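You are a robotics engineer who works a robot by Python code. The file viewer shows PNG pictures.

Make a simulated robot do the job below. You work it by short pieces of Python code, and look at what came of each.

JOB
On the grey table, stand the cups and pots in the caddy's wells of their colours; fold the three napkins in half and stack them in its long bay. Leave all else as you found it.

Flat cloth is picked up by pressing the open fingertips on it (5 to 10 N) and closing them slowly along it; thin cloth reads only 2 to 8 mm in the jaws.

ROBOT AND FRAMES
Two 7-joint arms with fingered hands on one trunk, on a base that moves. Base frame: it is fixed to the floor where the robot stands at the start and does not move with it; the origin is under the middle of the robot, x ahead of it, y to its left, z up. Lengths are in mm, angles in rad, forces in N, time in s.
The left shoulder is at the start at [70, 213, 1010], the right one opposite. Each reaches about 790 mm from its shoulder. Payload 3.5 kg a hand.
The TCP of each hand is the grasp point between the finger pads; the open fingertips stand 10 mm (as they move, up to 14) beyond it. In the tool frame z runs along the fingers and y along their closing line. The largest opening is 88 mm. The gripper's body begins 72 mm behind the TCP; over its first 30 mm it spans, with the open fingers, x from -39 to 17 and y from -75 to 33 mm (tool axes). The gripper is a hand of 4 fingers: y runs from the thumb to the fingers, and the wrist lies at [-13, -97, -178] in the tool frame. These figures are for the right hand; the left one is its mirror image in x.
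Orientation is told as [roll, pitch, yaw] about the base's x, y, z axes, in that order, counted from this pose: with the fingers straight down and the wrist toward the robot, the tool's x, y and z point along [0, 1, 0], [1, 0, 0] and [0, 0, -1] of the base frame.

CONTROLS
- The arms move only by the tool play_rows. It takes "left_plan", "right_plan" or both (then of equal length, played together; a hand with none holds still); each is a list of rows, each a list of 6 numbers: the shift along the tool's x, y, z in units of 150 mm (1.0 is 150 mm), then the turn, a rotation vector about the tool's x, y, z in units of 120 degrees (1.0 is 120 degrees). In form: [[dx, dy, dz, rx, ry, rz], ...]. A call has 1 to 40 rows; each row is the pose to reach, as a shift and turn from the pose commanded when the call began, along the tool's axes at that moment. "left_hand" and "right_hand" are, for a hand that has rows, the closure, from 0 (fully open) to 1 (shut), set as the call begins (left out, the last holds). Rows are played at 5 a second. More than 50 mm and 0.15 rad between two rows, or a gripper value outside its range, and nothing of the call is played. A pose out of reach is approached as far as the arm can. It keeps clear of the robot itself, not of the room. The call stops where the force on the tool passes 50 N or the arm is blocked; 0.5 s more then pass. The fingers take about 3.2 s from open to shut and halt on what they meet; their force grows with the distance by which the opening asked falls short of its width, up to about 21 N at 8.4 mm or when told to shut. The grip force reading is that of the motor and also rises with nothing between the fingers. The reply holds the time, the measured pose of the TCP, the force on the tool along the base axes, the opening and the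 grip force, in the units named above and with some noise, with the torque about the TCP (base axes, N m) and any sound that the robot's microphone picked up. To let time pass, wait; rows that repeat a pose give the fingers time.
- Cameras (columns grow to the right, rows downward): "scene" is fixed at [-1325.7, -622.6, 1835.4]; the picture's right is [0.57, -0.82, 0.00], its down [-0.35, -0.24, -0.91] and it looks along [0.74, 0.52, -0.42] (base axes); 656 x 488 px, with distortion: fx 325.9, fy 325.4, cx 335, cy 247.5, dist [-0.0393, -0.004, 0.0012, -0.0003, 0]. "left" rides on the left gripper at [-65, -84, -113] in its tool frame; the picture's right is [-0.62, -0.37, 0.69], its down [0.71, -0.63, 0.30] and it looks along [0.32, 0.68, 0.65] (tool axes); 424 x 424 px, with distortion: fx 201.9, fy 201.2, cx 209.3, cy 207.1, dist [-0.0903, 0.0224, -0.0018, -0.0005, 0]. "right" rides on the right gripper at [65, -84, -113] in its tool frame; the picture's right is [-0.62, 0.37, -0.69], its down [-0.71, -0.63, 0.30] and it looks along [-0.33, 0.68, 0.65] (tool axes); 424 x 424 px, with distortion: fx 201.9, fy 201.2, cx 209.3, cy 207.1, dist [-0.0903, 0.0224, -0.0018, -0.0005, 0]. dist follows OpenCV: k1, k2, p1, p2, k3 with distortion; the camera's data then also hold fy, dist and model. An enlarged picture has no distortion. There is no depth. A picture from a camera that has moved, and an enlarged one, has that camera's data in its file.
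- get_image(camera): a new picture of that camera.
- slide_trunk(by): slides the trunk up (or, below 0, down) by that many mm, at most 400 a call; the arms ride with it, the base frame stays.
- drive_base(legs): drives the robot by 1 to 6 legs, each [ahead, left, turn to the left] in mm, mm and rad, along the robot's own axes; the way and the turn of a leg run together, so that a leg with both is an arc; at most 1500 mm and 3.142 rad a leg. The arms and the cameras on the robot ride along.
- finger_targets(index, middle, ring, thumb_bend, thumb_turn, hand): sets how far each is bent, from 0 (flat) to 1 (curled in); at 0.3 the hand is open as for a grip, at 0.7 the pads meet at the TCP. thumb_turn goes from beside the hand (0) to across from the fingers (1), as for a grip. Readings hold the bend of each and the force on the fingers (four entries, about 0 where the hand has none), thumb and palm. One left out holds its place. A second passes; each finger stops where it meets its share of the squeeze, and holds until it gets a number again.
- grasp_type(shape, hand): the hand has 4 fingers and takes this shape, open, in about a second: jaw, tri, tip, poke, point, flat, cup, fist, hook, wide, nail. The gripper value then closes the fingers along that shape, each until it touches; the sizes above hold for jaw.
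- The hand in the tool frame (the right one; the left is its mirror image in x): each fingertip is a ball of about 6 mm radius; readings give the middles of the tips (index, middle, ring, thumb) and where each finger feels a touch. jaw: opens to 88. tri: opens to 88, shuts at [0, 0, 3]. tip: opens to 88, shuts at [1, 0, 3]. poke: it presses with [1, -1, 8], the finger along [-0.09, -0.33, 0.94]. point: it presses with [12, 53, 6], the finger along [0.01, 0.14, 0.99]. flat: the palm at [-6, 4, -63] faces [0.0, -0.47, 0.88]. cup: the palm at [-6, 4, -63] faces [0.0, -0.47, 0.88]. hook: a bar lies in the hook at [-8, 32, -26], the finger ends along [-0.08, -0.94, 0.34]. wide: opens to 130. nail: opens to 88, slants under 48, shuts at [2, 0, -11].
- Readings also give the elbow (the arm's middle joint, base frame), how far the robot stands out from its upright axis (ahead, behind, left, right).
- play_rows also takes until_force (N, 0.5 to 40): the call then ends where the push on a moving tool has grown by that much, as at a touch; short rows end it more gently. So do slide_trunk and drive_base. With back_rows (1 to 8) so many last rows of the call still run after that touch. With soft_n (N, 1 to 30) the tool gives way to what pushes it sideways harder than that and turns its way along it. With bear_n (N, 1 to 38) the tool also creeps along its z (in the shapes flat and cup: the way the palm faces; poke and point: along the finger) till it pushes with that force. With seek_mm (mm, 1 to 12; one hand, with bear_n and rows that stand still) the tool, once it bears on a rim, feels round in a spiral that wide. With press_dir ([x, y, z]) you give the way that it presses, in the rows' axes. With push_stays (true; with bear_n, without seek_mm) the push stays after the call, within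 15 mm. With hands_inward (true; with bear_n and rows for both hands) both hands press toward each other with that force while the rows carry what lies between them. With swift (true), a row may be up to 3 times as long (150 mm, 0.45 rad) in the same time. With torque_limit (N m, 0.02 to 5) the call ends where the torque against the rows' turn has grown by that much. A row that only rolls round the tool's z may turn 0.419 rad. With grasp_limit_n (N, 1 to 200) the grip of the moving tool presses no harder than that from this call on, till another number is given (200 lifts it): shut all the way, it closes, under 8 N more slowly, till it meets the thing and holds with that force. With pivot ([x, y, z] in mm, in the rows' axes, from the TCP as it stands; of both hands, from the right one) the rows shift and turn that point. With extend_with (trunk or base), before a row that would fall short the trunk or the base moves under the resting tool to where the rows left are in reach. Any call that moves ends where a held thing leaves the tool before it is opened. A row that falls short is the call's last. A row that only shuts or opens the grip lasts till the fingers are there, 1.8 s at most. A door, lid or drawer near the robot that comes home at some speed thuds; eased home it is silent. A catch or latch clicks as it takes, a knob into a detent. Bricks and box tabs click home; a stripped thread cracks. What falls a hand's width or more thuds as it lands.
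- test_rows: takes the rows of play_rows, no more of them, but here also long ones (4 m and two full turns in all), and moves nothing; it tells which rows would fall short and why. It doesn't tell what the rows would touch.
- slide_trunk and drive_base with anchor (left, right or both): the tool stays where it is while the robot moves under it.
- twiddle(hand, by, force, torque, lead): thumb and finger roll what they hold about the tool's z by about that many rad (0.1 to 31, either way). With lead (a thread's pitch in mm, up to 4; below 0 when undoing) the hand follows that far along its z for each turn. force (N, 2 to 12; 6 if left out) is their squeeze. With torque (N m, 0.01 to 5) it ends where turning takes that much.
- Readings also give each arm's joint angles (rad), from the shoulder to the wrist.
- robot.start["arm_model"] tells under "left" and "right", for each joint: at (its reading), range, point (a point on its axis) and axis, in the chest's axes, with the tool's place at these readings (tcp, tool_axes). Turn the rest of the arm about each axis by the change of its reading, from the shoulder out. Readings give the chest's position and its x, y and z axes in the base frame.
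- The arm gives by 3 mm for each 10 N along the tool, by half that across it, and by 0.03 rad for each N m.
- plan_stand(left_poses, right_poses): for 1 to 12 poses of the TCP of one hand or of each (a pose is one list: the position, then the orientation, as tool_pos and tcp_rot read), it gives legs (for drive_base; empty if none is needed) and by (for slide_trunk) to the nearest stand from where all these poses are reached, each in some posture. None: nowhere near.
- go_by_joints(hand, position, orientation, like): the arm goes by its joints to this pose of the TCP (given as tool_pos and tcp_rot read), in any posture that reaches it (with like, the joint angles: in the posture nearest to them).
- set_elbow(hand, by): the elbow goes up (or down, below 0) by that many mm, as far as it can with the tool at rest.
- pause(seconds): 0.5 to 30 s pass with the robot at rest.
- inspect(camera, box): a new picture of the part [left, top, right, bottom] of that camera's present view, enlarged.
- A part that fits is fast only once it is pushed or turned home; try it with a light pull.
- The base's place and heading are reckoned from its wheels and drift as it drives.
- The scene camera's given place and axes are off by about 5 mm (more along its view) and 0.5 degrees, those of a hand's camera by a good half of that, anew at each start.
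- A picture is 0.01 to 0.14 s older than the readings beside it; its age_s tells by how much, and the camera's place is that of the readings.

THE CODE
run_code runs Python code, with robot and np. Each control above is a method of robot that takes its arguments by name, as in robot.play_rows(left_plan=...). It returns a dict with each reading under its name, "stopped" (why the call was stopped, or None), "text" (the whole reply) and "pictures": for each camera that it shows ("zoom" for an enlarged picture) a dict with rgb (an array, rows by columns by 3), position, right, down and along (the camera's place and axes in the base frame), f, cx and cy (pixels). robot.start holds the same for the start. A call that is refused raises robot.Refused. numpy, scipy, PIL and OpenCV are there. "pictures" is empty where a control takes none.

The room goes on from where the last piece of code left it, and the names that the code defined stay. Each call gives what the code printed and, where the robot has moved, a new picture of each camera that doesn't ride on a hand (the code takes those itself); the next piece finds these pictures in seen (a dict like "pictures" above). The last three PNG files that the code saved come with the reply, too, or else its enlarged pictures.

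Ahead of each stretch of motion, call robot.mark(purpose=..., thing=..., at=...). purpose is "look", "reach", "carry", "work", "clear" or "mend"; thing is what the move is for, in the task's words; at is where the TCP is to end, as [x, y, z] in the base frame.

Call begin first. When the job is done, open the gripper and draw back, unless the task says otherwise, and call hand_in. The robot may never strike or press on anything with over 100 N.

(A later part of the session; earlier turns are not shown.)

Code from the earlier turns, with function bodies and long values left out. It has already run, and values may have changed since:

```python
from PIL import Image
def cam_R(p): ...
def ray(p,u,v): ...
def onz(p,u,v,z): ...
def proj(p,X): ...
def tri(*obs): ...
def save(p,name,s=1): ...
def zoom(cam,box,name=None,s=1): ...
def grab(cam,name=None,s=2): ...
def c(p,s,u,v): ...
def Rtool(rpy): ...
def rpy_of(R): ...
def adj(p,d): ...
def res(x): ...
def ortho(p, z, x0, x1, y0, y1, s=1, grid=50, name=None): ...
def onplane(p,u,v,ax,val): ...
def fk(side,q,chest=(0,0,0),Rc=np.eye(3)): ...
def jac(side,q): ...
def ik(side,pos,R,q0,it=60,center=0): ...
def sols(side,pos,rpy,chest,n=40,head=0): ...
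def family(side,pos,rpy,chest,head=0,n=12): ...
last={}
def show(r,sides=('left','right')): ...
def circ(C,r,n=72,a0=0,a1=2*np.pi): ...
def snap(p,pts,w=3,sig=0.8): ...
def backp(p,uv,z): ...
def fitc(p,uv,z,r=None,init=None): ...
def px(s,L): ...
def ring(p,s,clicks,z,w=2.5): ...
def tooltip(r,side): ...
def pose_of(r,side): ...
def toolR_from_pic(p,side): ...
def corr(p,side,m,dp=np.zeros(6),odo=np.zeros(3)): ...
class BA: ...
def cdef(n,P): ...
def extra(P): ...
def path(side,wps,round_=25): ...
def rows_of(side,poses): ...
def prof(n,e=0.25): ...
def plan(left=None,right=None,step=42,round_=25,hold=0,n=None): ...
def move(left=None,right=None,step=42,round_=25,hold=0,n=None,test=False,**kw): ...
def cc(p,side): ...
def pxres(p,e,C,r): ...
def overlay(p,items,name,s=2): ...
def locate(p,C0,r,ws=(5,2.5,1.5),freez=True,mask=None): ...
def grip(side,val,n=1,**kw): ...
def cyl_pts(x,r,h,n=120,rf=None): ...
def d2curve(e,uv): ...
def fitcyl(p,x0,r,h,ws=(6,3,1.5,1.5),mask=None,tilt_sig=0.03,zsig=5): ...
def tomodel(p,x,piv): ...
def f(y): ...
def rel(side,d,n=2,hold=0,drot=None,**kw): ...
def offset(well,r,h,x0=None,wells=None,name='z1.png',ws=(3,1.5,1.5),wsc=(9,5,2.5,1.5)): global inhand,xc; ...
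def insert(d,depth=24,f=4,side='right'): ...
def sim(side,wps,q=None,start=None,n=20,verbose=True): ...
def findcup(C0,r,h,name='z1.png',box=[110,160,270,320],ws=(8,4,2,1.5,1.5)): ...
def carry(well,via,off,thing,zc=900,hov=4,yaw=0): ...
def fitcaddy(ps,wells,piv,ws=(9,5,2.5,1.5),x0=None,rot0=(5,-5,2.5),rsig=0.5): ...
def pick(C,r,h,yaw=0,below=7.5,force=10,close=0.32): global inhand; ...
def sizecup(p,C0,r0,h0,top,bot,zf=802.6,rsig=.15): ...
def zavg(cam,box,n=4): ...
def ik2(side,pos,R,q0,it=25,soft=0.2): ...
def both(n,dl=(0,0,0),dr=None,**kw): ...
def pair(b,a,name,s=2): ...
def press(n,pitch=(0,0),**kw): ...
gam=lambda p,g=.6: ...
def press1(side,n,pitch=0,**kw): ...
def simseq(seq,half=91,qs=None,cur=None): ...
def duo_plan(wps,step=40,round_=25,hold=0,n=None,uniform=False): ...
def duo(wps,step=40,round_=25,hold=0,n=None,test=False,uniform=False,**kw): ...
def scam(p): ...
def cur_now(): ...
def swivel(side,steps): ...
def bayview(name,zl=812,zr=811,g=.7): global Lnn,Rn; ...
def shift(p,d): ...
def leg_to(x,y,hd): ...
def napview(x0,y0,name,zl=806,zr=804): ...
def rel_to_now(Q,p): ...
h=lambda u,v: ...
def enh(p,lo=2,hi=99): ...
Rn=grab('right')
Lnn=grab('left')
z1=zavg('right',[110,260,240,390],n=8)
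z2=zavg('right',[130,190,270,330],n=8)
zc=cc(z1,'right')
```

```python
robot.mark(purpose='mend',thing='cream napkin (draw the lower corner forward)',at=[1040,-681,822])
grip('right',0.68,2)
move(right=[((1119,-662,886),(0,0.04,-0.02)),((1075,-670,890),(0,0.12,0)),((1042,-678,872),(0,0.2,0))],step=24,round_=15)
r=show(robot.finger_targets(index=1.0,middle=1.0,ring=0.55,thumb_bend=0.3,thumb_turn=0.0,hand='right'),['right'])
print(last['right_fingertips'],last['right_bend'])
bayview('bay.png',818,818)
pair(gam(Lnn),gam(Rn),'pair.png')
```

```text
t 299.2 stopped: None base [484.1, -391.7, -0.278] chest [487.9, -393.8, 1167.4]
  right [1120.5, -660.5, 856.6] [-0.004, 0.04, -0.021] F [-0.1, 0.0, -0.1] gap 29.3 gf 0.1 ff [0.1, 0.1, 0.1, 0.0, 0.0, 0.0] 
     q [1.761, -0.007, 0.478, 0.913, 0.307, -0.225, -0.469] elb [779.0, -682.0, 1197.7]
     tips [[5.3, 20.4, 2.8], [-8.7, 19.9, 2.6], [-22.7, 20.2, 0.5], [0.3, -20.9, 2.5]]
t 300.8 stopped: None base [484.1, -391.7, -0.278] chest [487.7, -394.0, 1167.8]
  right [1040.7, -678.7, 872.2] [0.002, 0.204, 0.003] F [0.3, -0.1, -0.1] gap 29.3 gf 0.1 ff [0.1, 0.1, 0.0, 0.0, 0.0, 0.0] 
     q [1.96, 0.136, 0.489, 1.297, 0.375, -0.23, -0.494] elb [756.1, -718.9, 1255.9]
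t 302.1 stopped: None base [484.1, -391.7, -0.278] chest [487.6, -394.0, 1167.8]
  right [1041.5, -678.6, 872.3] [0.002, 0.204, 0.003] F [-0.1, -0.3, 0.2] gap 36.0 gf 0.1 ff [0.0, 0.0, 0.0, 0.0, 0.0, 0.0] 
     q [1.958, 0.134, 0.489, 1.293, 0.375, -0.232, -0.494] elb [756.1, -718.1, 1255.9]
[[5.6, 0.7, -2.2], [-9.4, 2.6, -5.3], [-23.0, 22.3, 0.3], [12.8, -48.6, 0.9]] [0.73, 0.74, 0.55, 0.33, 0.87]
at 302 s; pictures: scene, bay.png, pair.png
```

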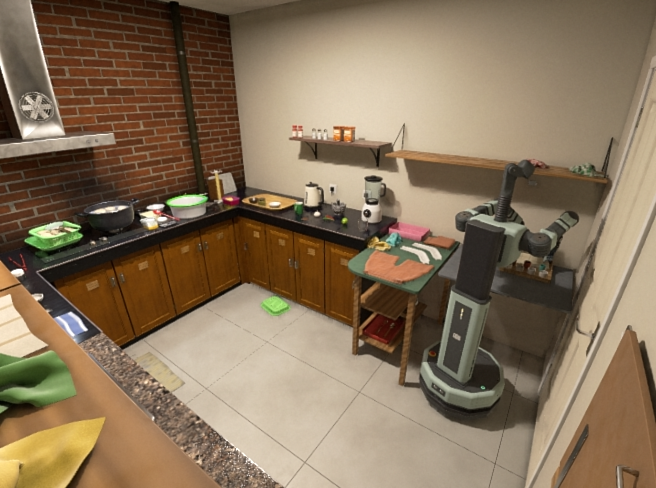

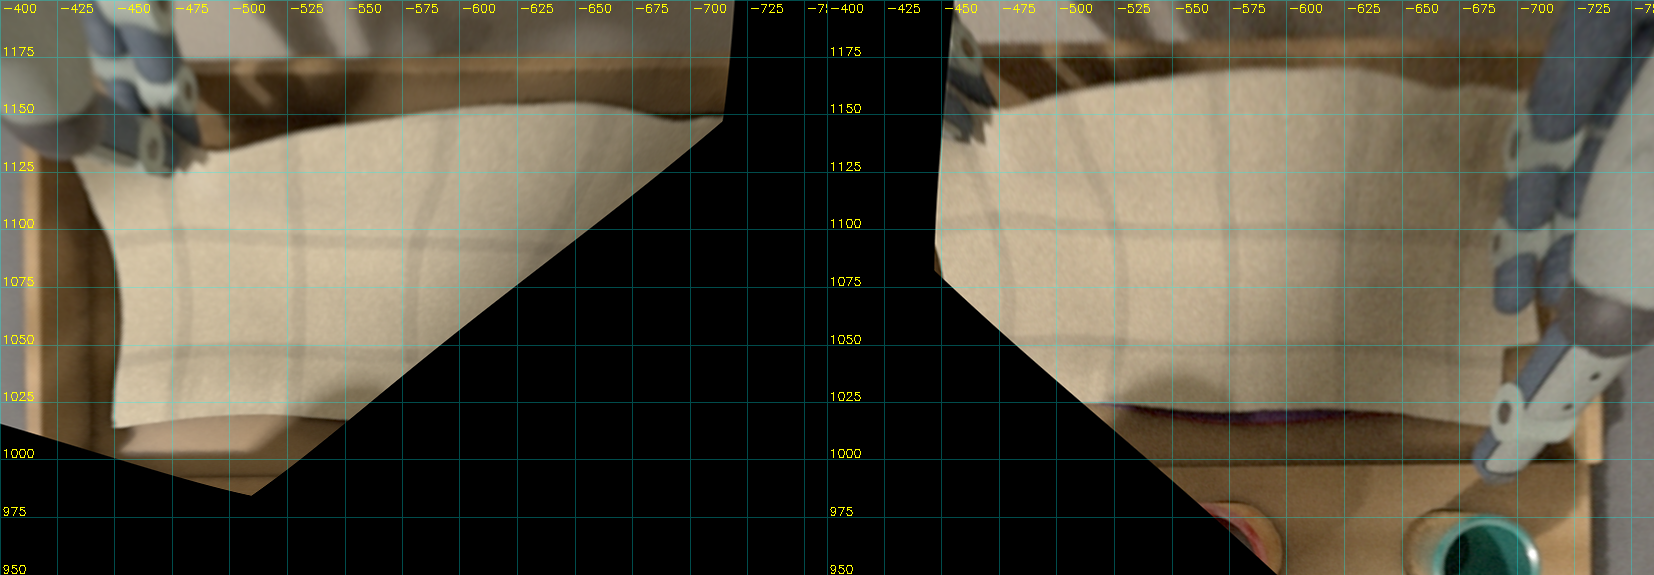

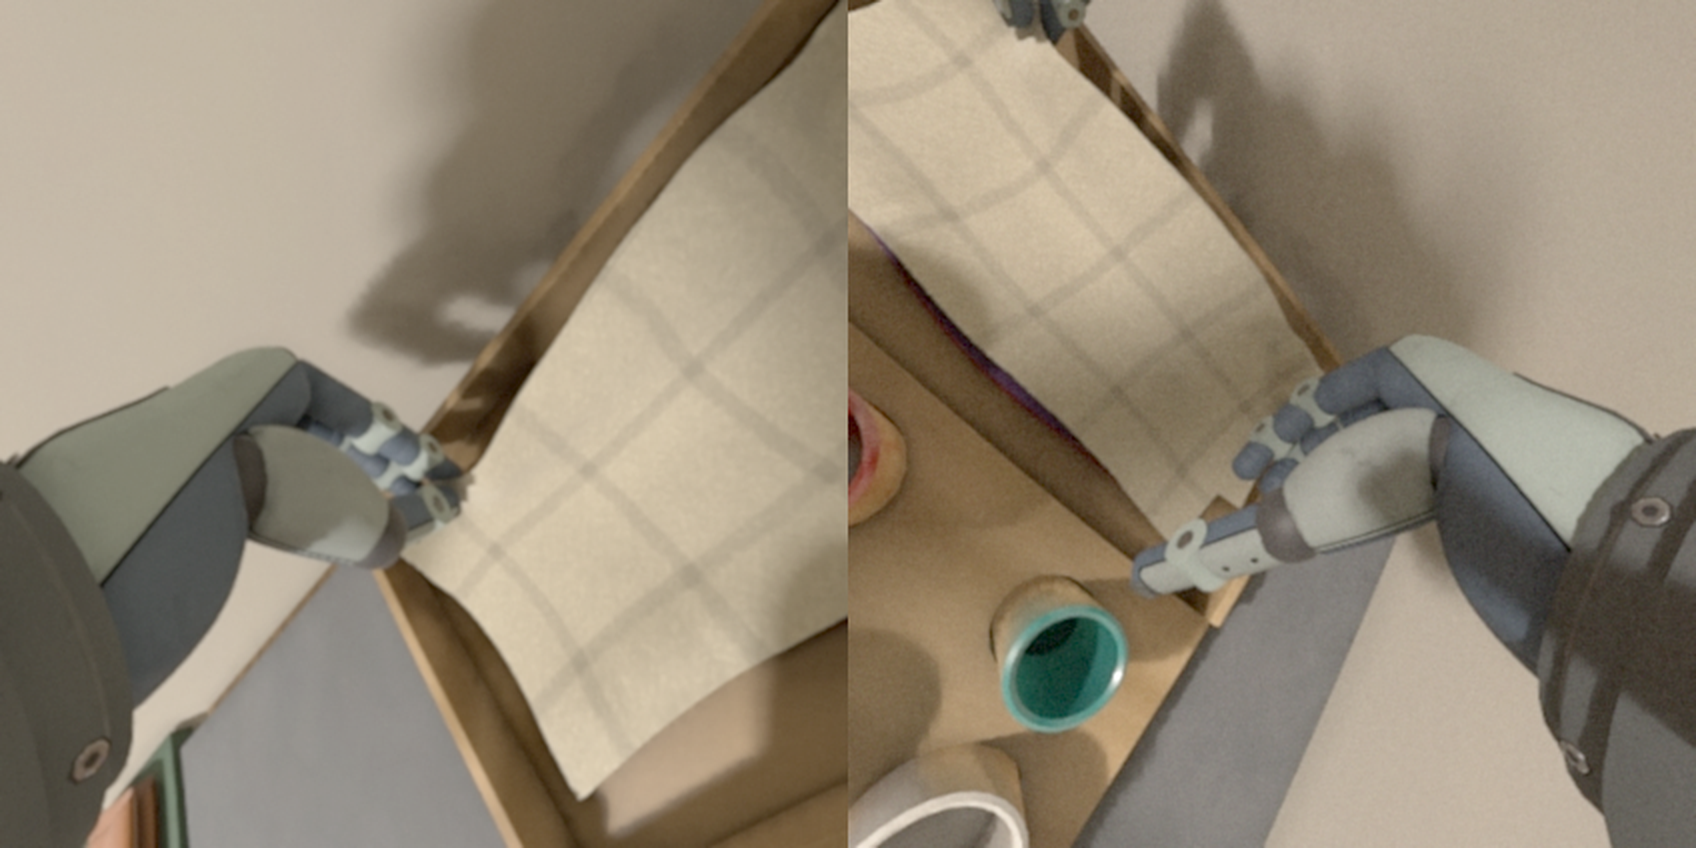

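```python
r=robot.get_image(camera='right'); print({k:r[k] for k in r if k in('clock','right_fingertips','right_bend','right_shape')}); Rn=r['pictures']['right']
pair(gam(Lnn),gam(Rn),'pair.png')
```

```text
{}
at 302 s; pictures: pair.png
```

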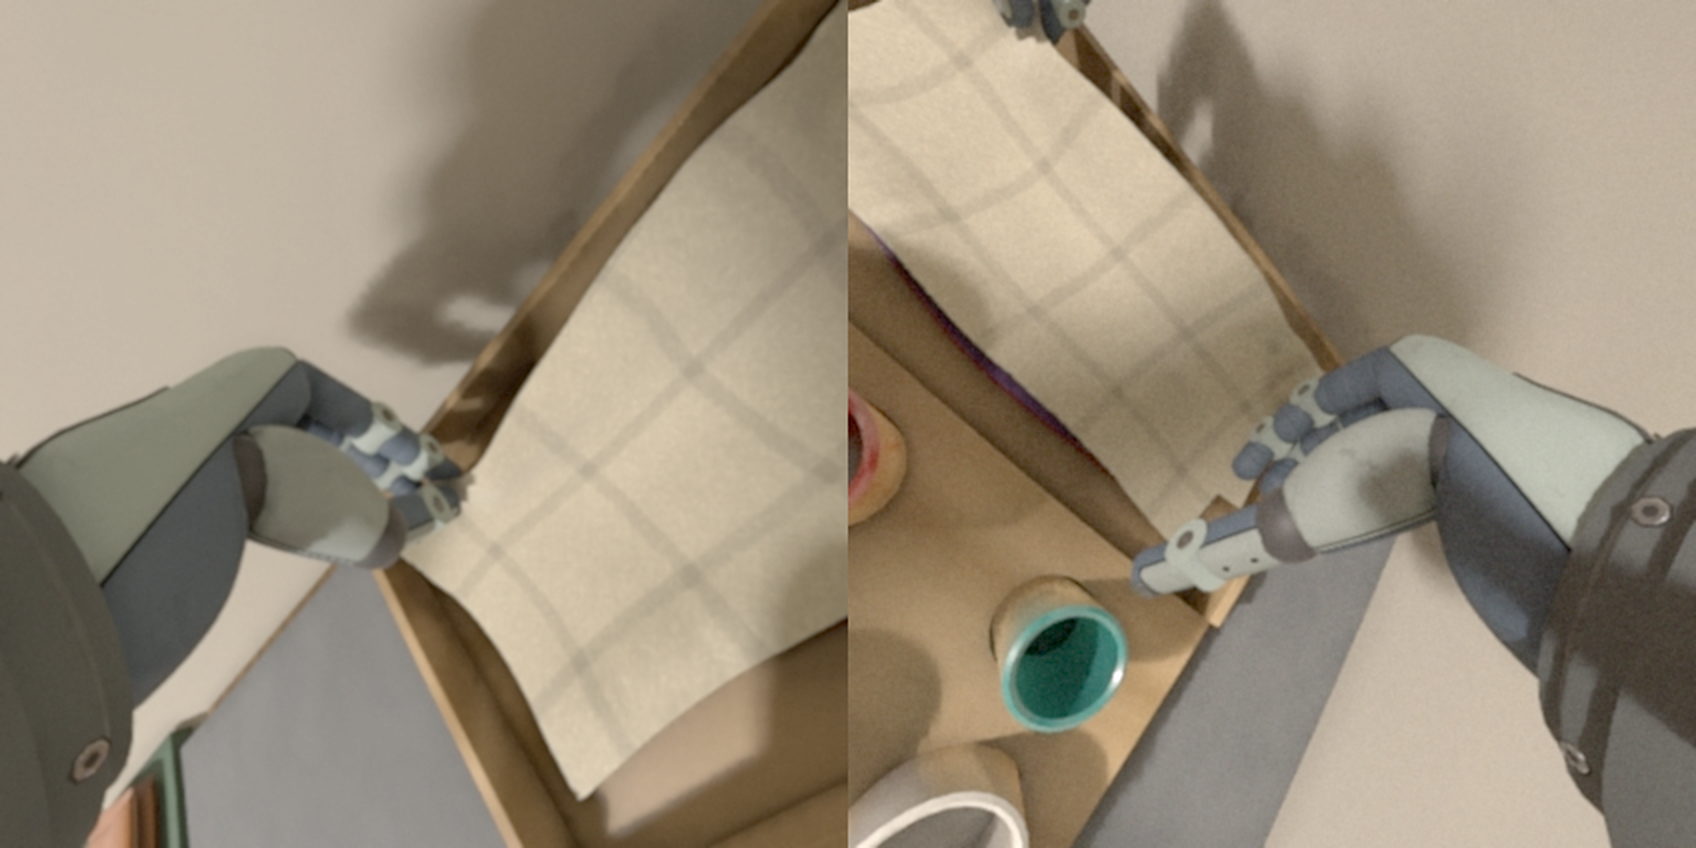

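```python
r=show(robot.finger_targets(index=1.0,middle=1.0,thumb_bend=0.3,thumb_turn=0.0,hand='right'),['right'])
print(last['right_fingertips'],last['right_bend']); print(r['text'][-400:])
Rn=grab('right'); pair(gam(Lnn),gam(Rn),'pair.png')
```

```text
t 303.4 stopped: None base [484.1, -391.7, -0.278] chest [487.6, -394.0, 1167.8]
  right [1041.5, -678.6, 872.3] [0.002, 0.204, 0.003] F [-0.2, -0.5, 0.0] gap 37.0 gf 0.1 ff [0.1, 0.1, 0.0, 0.0, 0.1, 0.0] 
     q [1.958, 0.134, 0.489, 1.293, 0.375, -0.232, -0.494] elb [756.1, -718.1, 1255.9]
[[3.9, -12.2, -11.7], [-8.7, -12.6, -22.3], [-23.0, 22.3, 0.3], [36.7, -50.8, -4.7]] [0.8, 0.85, 0.55, 0.34, 0.71]
3, 0.3], [36.7, -50.8, -4.7]]
right_joint angles: [1.958, 0.134, 0.489, 1.293, 0.375, -0.232, -0.494]
right_elbow: [756.1, -718.1, 1255.9]
trunk travel left (down, up): [-731.0, 109.0]
robot x, y, heading: [484.1, -391.7, -0.278]
stands out: [680.0, 260.0, 270.0, 310.0]
chest position: [487.6, -394.0, 1167.8]
chest axes: [[0.9619, -0.2734, -0.0043], [0.2734, 0.9619, 0.0005], [0.004, -0.0016, 1.0]]
at 303 s; pictures: scene, pair.png
```

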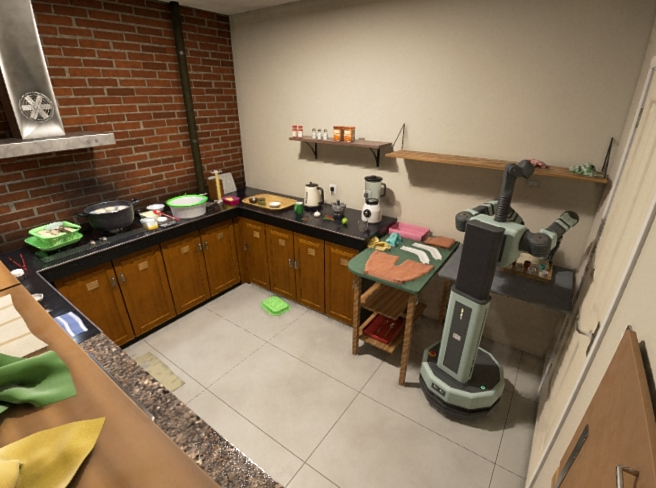

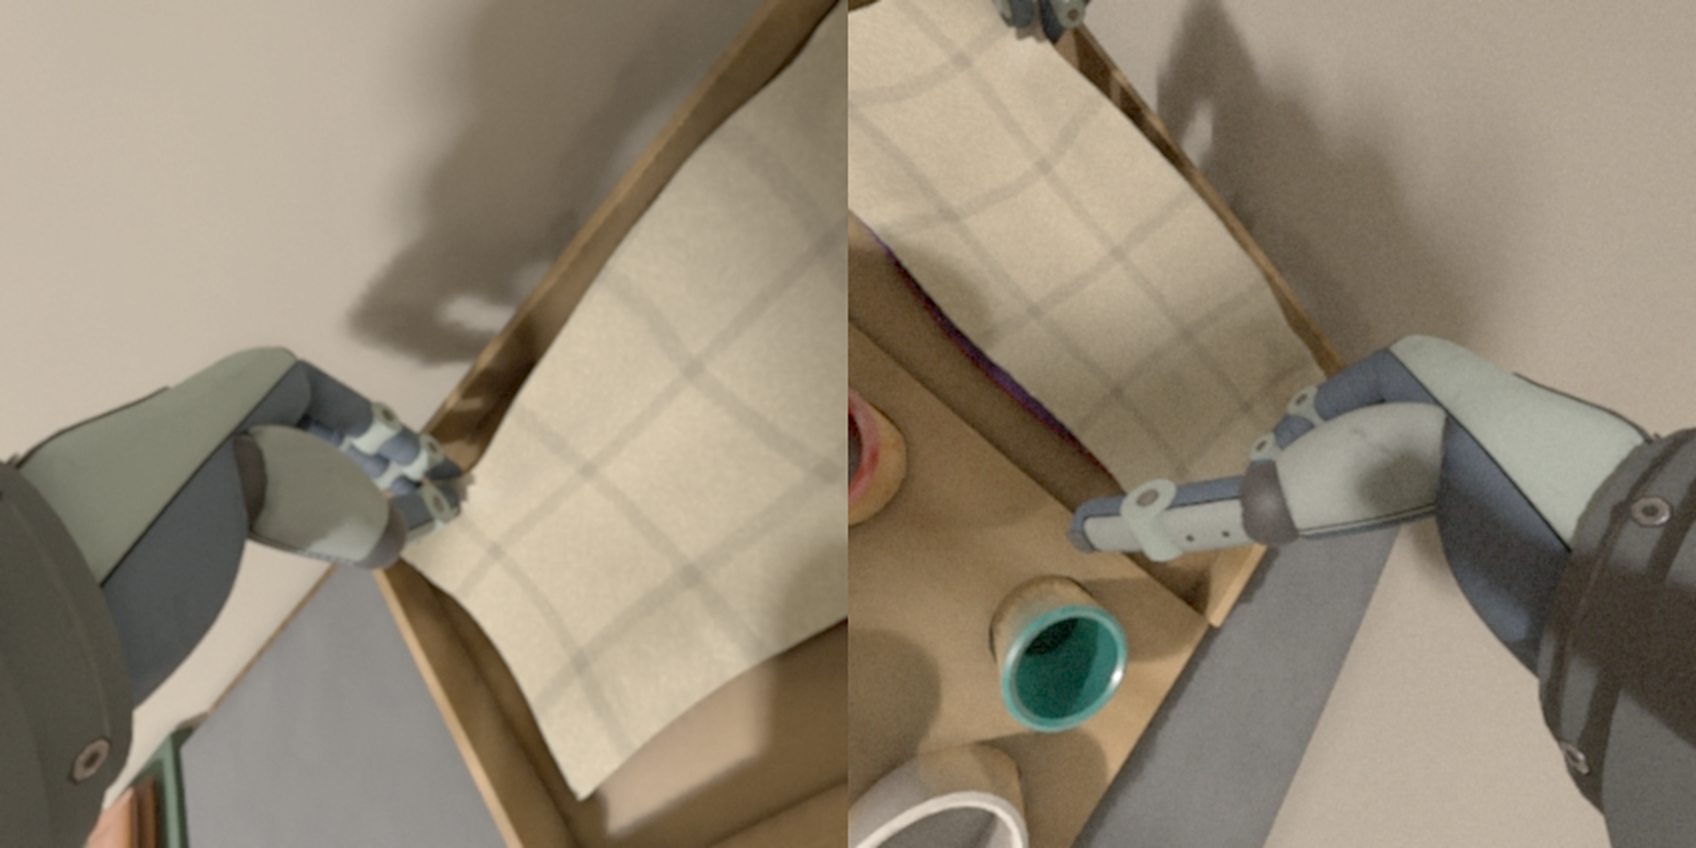

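```python
r=show(robot.finger_targets(index=0.87,middle=0.87,ring=0.38,thumb_turn=0.58,hand='right'),['right'])
print(last['right_fingertips'],last['right_bend'])
def tips_at(tip,rpy,k=2):
    Rm=Rtool(rpy); T=np.array(last['right_fingertips']); tcp=np.array(tip)-Rm@T[k]; return tcp,[ (tcp+Rm@t).round(0) for t in T],(tcp+Rm@np.array([65,-84,-113])).round(0),(tcp+Rm@np.array([15,-42,-50])).round(0)
for x in (1060,1026): print(tips_at((x,-704.5,817),(0,0.4,0)))
Rn=grab('right'); pair(gam(Lnn),gam(Rn),'pair.png')
```

```text
t 304.7 stopped: None base [484.1, -391.7, -0.278] chest [487.6, -394.0, 1167.8]
  right [1041.5, -678.6, 872.3] [0.002, 0.204, 0.003] F [0.0, -0.4, 0.0] gap 43.9 gf 0.1 ff [0.1, 0.1, 0.0, 0.1, 0.0, 0.0] 
     q [1.958, 0.134, 0.489, 1.293, 0.375, -0.232, -0.494] elb [756.1, -718.1, 1255.9]
[[4.2, -12.8, -18.9], [-8.0, -12.1, -27.1], [-22.5, 40.6, -0.2], [48.3, -50.7, -10.7]] [0.84, 0.87, 0.38, 0.34, 0.6]
(array([1022.53, -682.  ,  832.63]), [array([1018., -678.,  855.]), array([1022., -690.,  862.]), array([1060., -704.,  817.]), array([ 980., -634.,  862.])], array([ 989., -617.,  969.]), array([1003., -667.,  895.]))
(array([ 988.53, -682.  ,  832.63]), [array([ 984., -678.,  855.]), array([ 988., -690.,  862.]), array([1026., -704.,  817.]), array([ 946., -634.,  862.])], array([ 955., -617.,  969.]), array([ 969., -667.,  895.]))
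at 305 s; pictures: scene, pair.png
```

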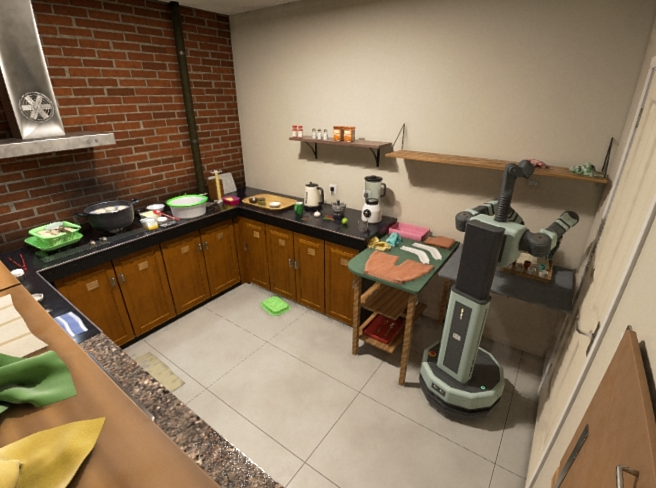

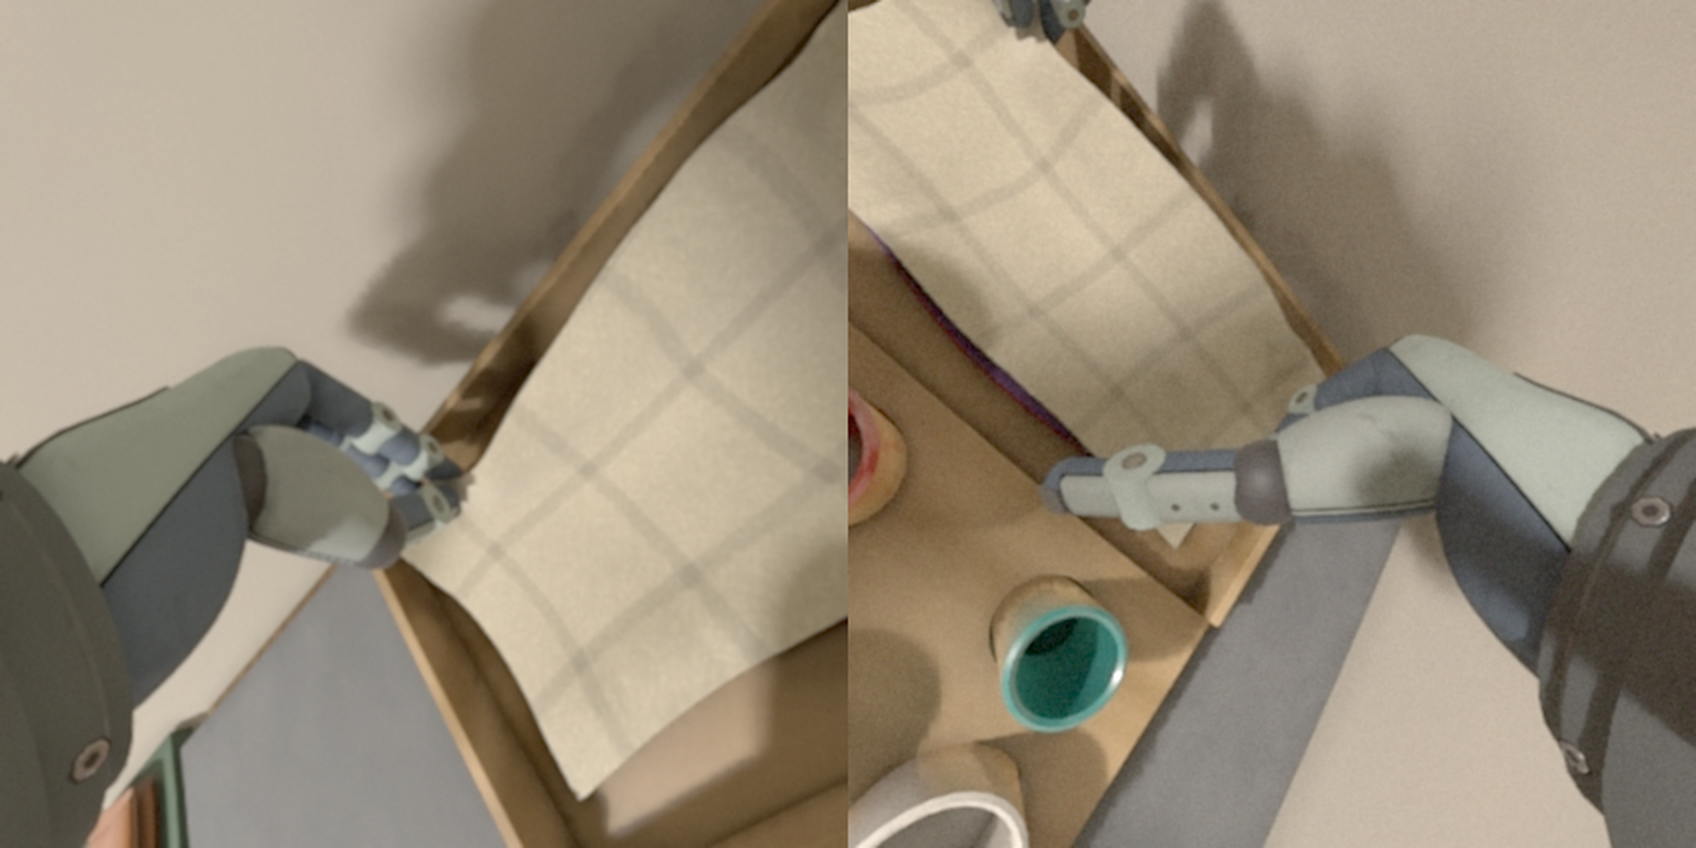

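```python
import cv2
zc=cc(z2,'right'); im=np.ascontiguousarray(np.array(Image.fromarray(enh(z2)).resize((848,848),Image.LANCZOS)))
for t in ([1123.1,-659.16,853.29],[1120.17,-671.72,851.04],[1118.93,-683.48,855.64],[1113.01,-662.27,852.7]):
    u,v=np.ravel(proj(zc,np.array(t)))[:2]; rad=6*zc['f']/np.dot(np.array(t)-zc['position'],zc['along']) if np.isscalar(zc['f']) else 20
    cv2.circle(im,(int(2*u+.5),int(2*v+.5)),int(2*rad),(255,0,0),1)
zz=zavg('right',[80,200,180,300],n=4); zc2=cc(zz,'right'); im2=np.ascontiguousarray(np.array(Image.fromarray(gam(zz)['rgb']).resize((848,848),Image.LANCZOS)))
p0,Rm0=pose_of(last,'right'); t=p0+Rm0@np.array(last['right_fingertips'][3]); u,v=np.ravel(proj(zc2,t))[:2]; cv2.circle(im2,(int(2*u+.5),int(2*v+.5)),int(12*zc2['f']/np.dot(t-zc2['position'],zc2['along'])),(255,0,0),1)
Image.fromarray(np.hstack([im,im2])).save('zr.png')
rc=cc(Rn,'right'); print([onz(*c(rc,2,u-848,v),868).round(1) for u,v in ((1001,675),(1127,655),(1075,604),(1052,730),(1110,617),(1015,715))])
```

```text
[array([ 950. , -653.4,  868. ]), array([ 970.9, -680.4,  868. ]), array([ 974. , -656.9,  868. ]), array([ 945.2, -674.8,  868. ]), array([ 976.7, -668.2,  868. ]), array([ 944.1, -663.5,  868. ])]
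at 305 s; pictures: zr.png
```

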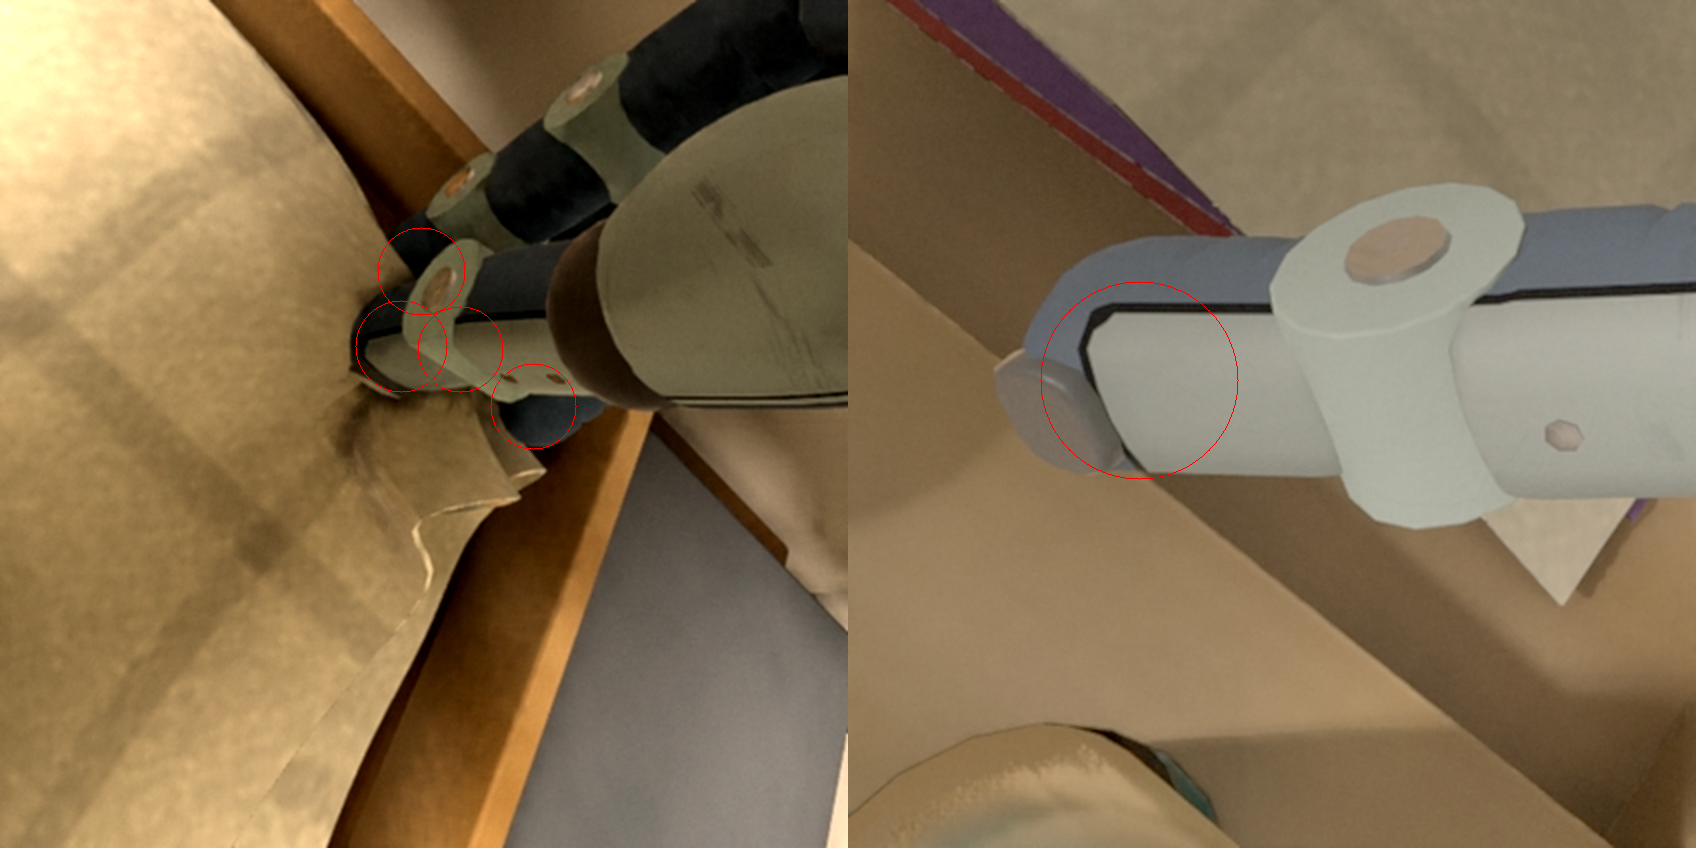

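```python
RPY=(0.12,0.48,0)
for x in (1060,1027): print(tips_at((x,-703.5,817),RPY))
t1=tips_at((1060,-703.5,848),RPY)[0]; t2=tips_at((1060,-703.5,824),RPY)[0]
move(right=[(tuple(t1),RPY),(tuple(t2),RPY)],step=14,round_=6)
def ringtip():
    p0,Rm0=pose_of(last,'right'); return (p0+Rm0@np.array(last['right_fingertips'][2])).round(1)
print(ringtip(),last['right_fingertips'])
Rn=grab('right'); pair(gam(Lnn),gam(Rn),'pair.png')
```

```text
(array([1025.14, -681.14,  837.96]), [array([1023., -679.,  861.]), array([1026., -692.,  867.]), array([1060., -704.,  817.]), array([ 988., -634.,  876.])], array([1006., -630.,  983.]), array([1012., -672.,  903.]))
(array([ 992.14, -681.14,  837.96]), [array([ 990., -679.,  861.]), array([ 993., -692.,  867.]), array([1027., -704.,  817.]), array([ 955., -634.,  876.])], array([ 973., -630.,  983.]), array([ 979., -672.,  903.]))
t 307.4 stopped: None base [484.1, -391.7, -0.278] chest [487.7, -394.1, 1167.8]
  right [1026.0, -681.2, 845.0] [0.126, 0.478, 0.005] F [0.2, -0.2, -0.8] gap 46.1 gf 0.1 ff [0.0, 0.1, 0.1, 0.0, 0.0, 0.0] 
     q [1.789, 0.065, 0.45, 0.939, 0.405, -0.681, -0.494] elb [773.0, -703.1, 1206.0]
[1062.2 -703.6  823.4] [[3.8, -13.9, -25.9], [-8.0, -12.1, -27.1], [-22.7, 42.0, -0.3], [51.9, -48.9, -12.8]]
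at 307 s; pictures: scene, pair.png
```

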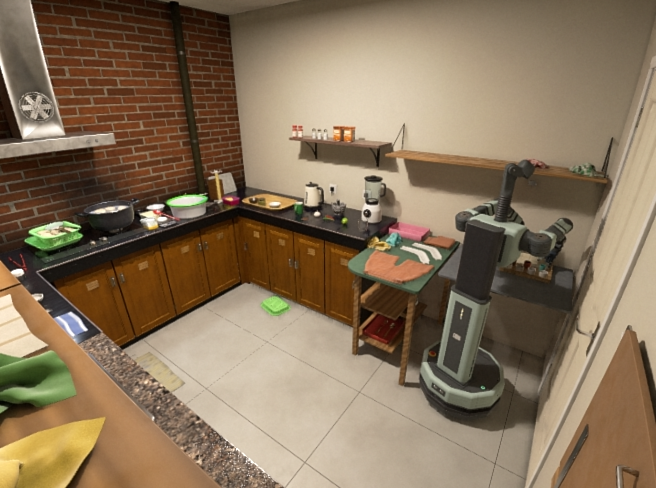

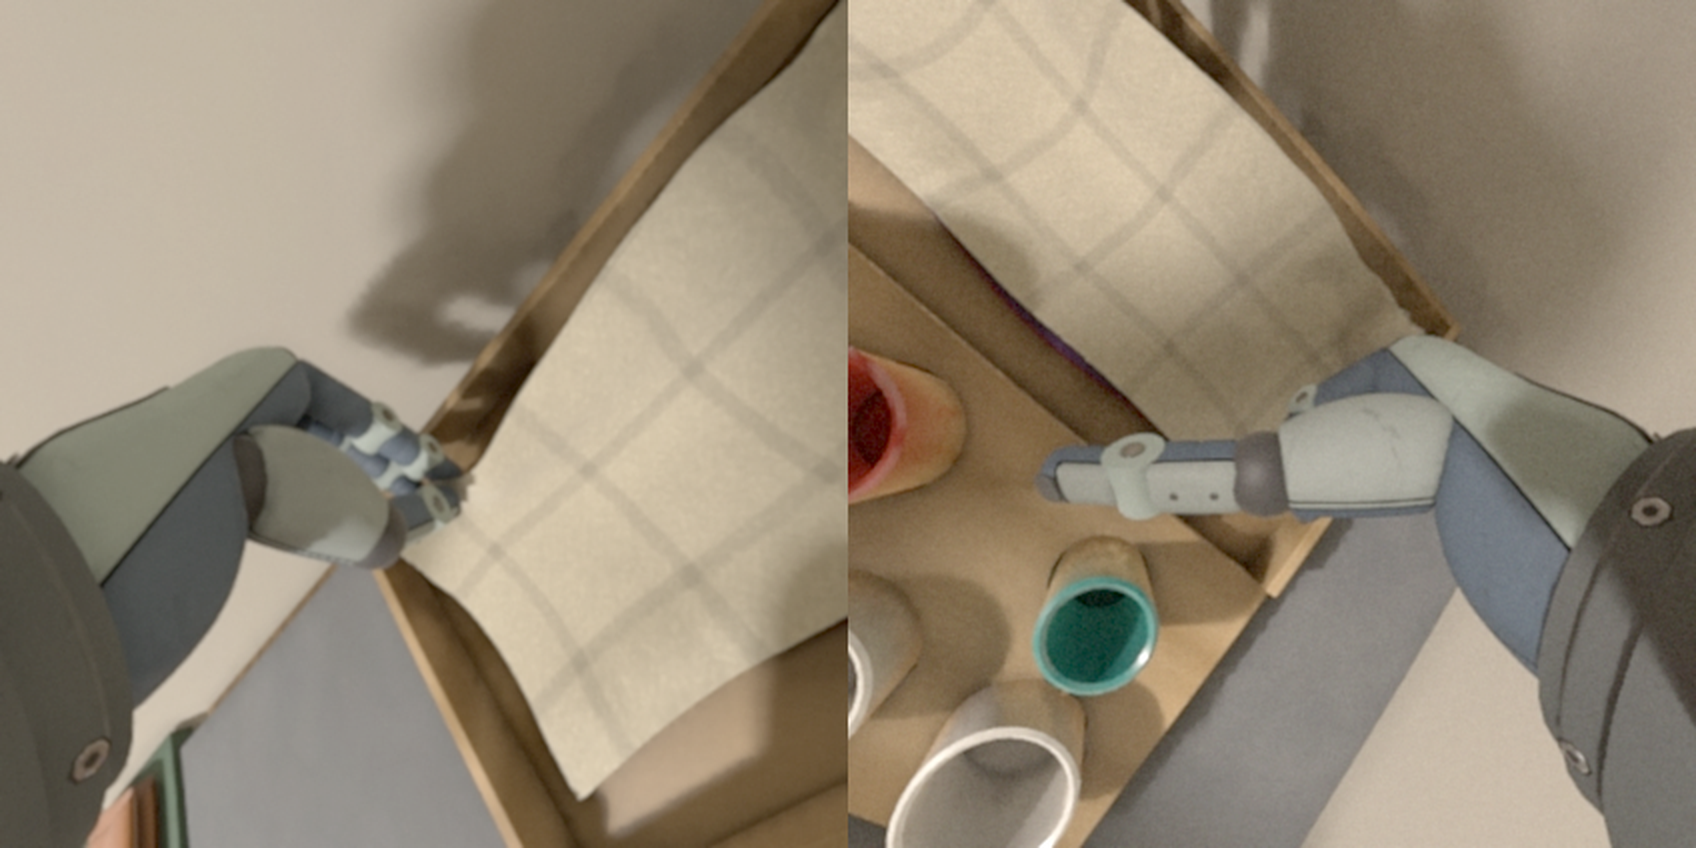

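```python
rel('right',(-2,0,-12),n=6,until_force=3)
print(ringtip(),last['right_fingertips'],last['right_ft_torque'])
Rn=grab('right'); pair(gam(Lnn),gam(Rn),'pair.png')
```

```text
t 309.1 stopped: stopped in row 6 (right hand): the force on the tool changed by as much as was asked; the commanded pose now lies on the row's line, as far along as the tool got base [484.1, -391.7, -0.278] chest [487.6, -394.0, 1167.8]
  right [1024.5, -680.8, 838.5] [0.124, 0.477, 0.005] F [0.8, -0.7, 0.7] gap 46.1 gf 0.0 ff [0.1, 0.0, 0.1, 0.0, 0.0, 0.1] 
     q [1.778, 0.065, 0.45, 0.942, 0.4, -0.665, -0.492] elb [773.1, -703.1, 1202.8]
[1059.3 -703.4  817.6] [[3.8, -13.9, -25.9], [-8.0, -12.1, -27.1], [-22.9, 40.4, -0.2], [51.9, -48.9, -12.8]] [0.04, 0.01, 0.03]
at 309 s; pictures: scene, pair.png
```

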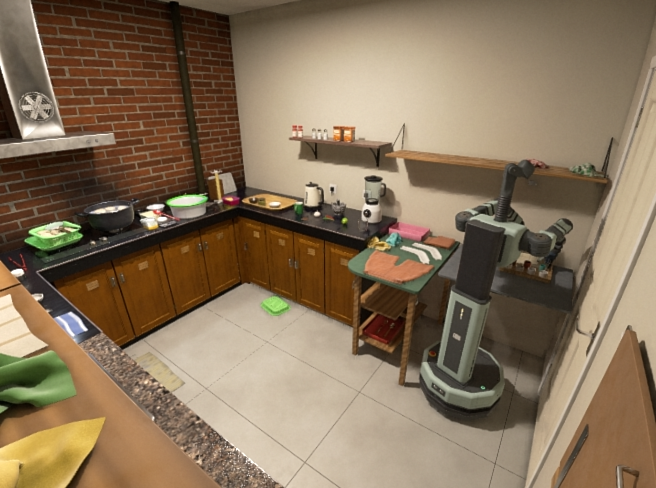

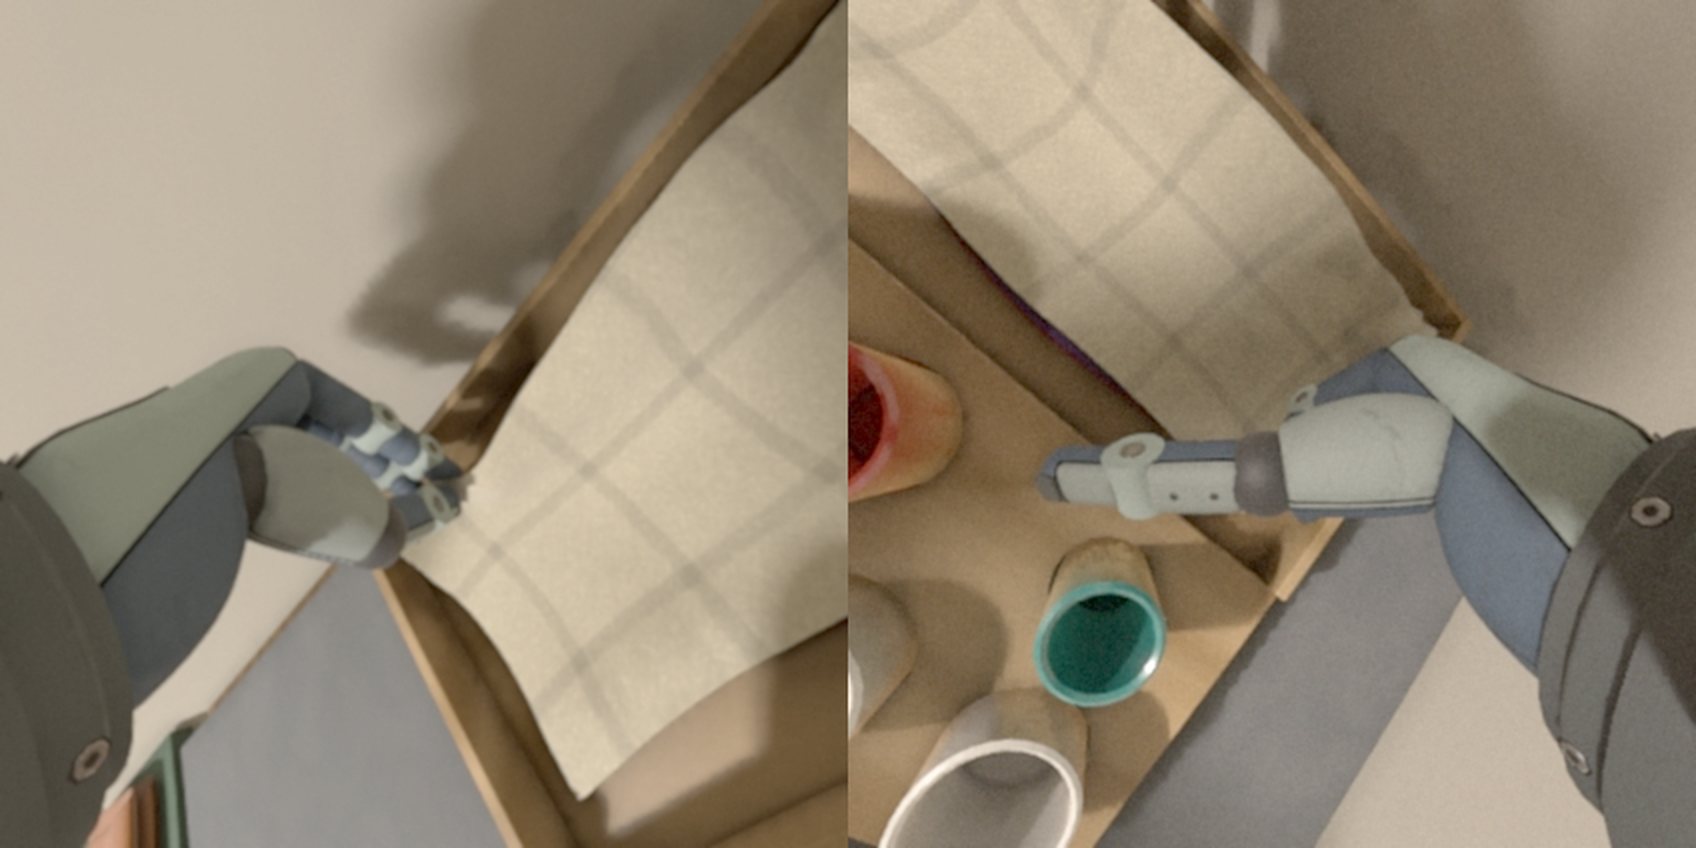

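```python
def rview(name=None,z=820):
    global Rn; Rn=grab('right'); return ortho(gam(cc(Rn,'right'),.7),z,950,1200,-760,-400,2.3,25)
a0=rview()
p0,Rm0=pose_of(last,'right'); pd=[float(v) for v in Rm0.T@np.array([0,0,-1.])]
rows=[[0]*6]*2+[[float(v) for v in np.r_[Rm0.T@np.array([-17*(i+1)/5,0,0])/150,0,0,0]] for i in range(5)]
r=show(robot.play_rows(right_plan=rows,bear_n=4,press_dir=pd),['right']); print(ringtip(),last['right_fingertips'])
a1=rview(); Image.fromarray(np.hstack([a0,a1])).save('bay.png')
Lnn=grab('left'); pair(gam(Lnn),gam(Rn),'pair.png')
```

```text
t 310.8 stopped: None base [484.1, -391.7, -0.278] chest [487.3, -393.8, 1167.8]
  right [1008.9, -680.7, 837.7] [0.123, 0.472, 0.007] F [1.8, 0.0, 3.0] gap 46.1 gf 0.1 ff [0.1, 0.1, 0.0, 0.1, 0.0, 0.1] 
     q [1.826, 0.108, 0.463, 1.077, 0.398, -0.583, -0.487] elb [767.0, -713.9, 1217.1]
[1043.9 -703.2  817. ] [[3.8, -13.9, -25.9], [-8.0, -12.1, -27.1], [-22.9, 40.4, -0.2], [51.9, -48.9, -12.8]]
at 311 s; pictures: scene, bay.png, pair.png
```

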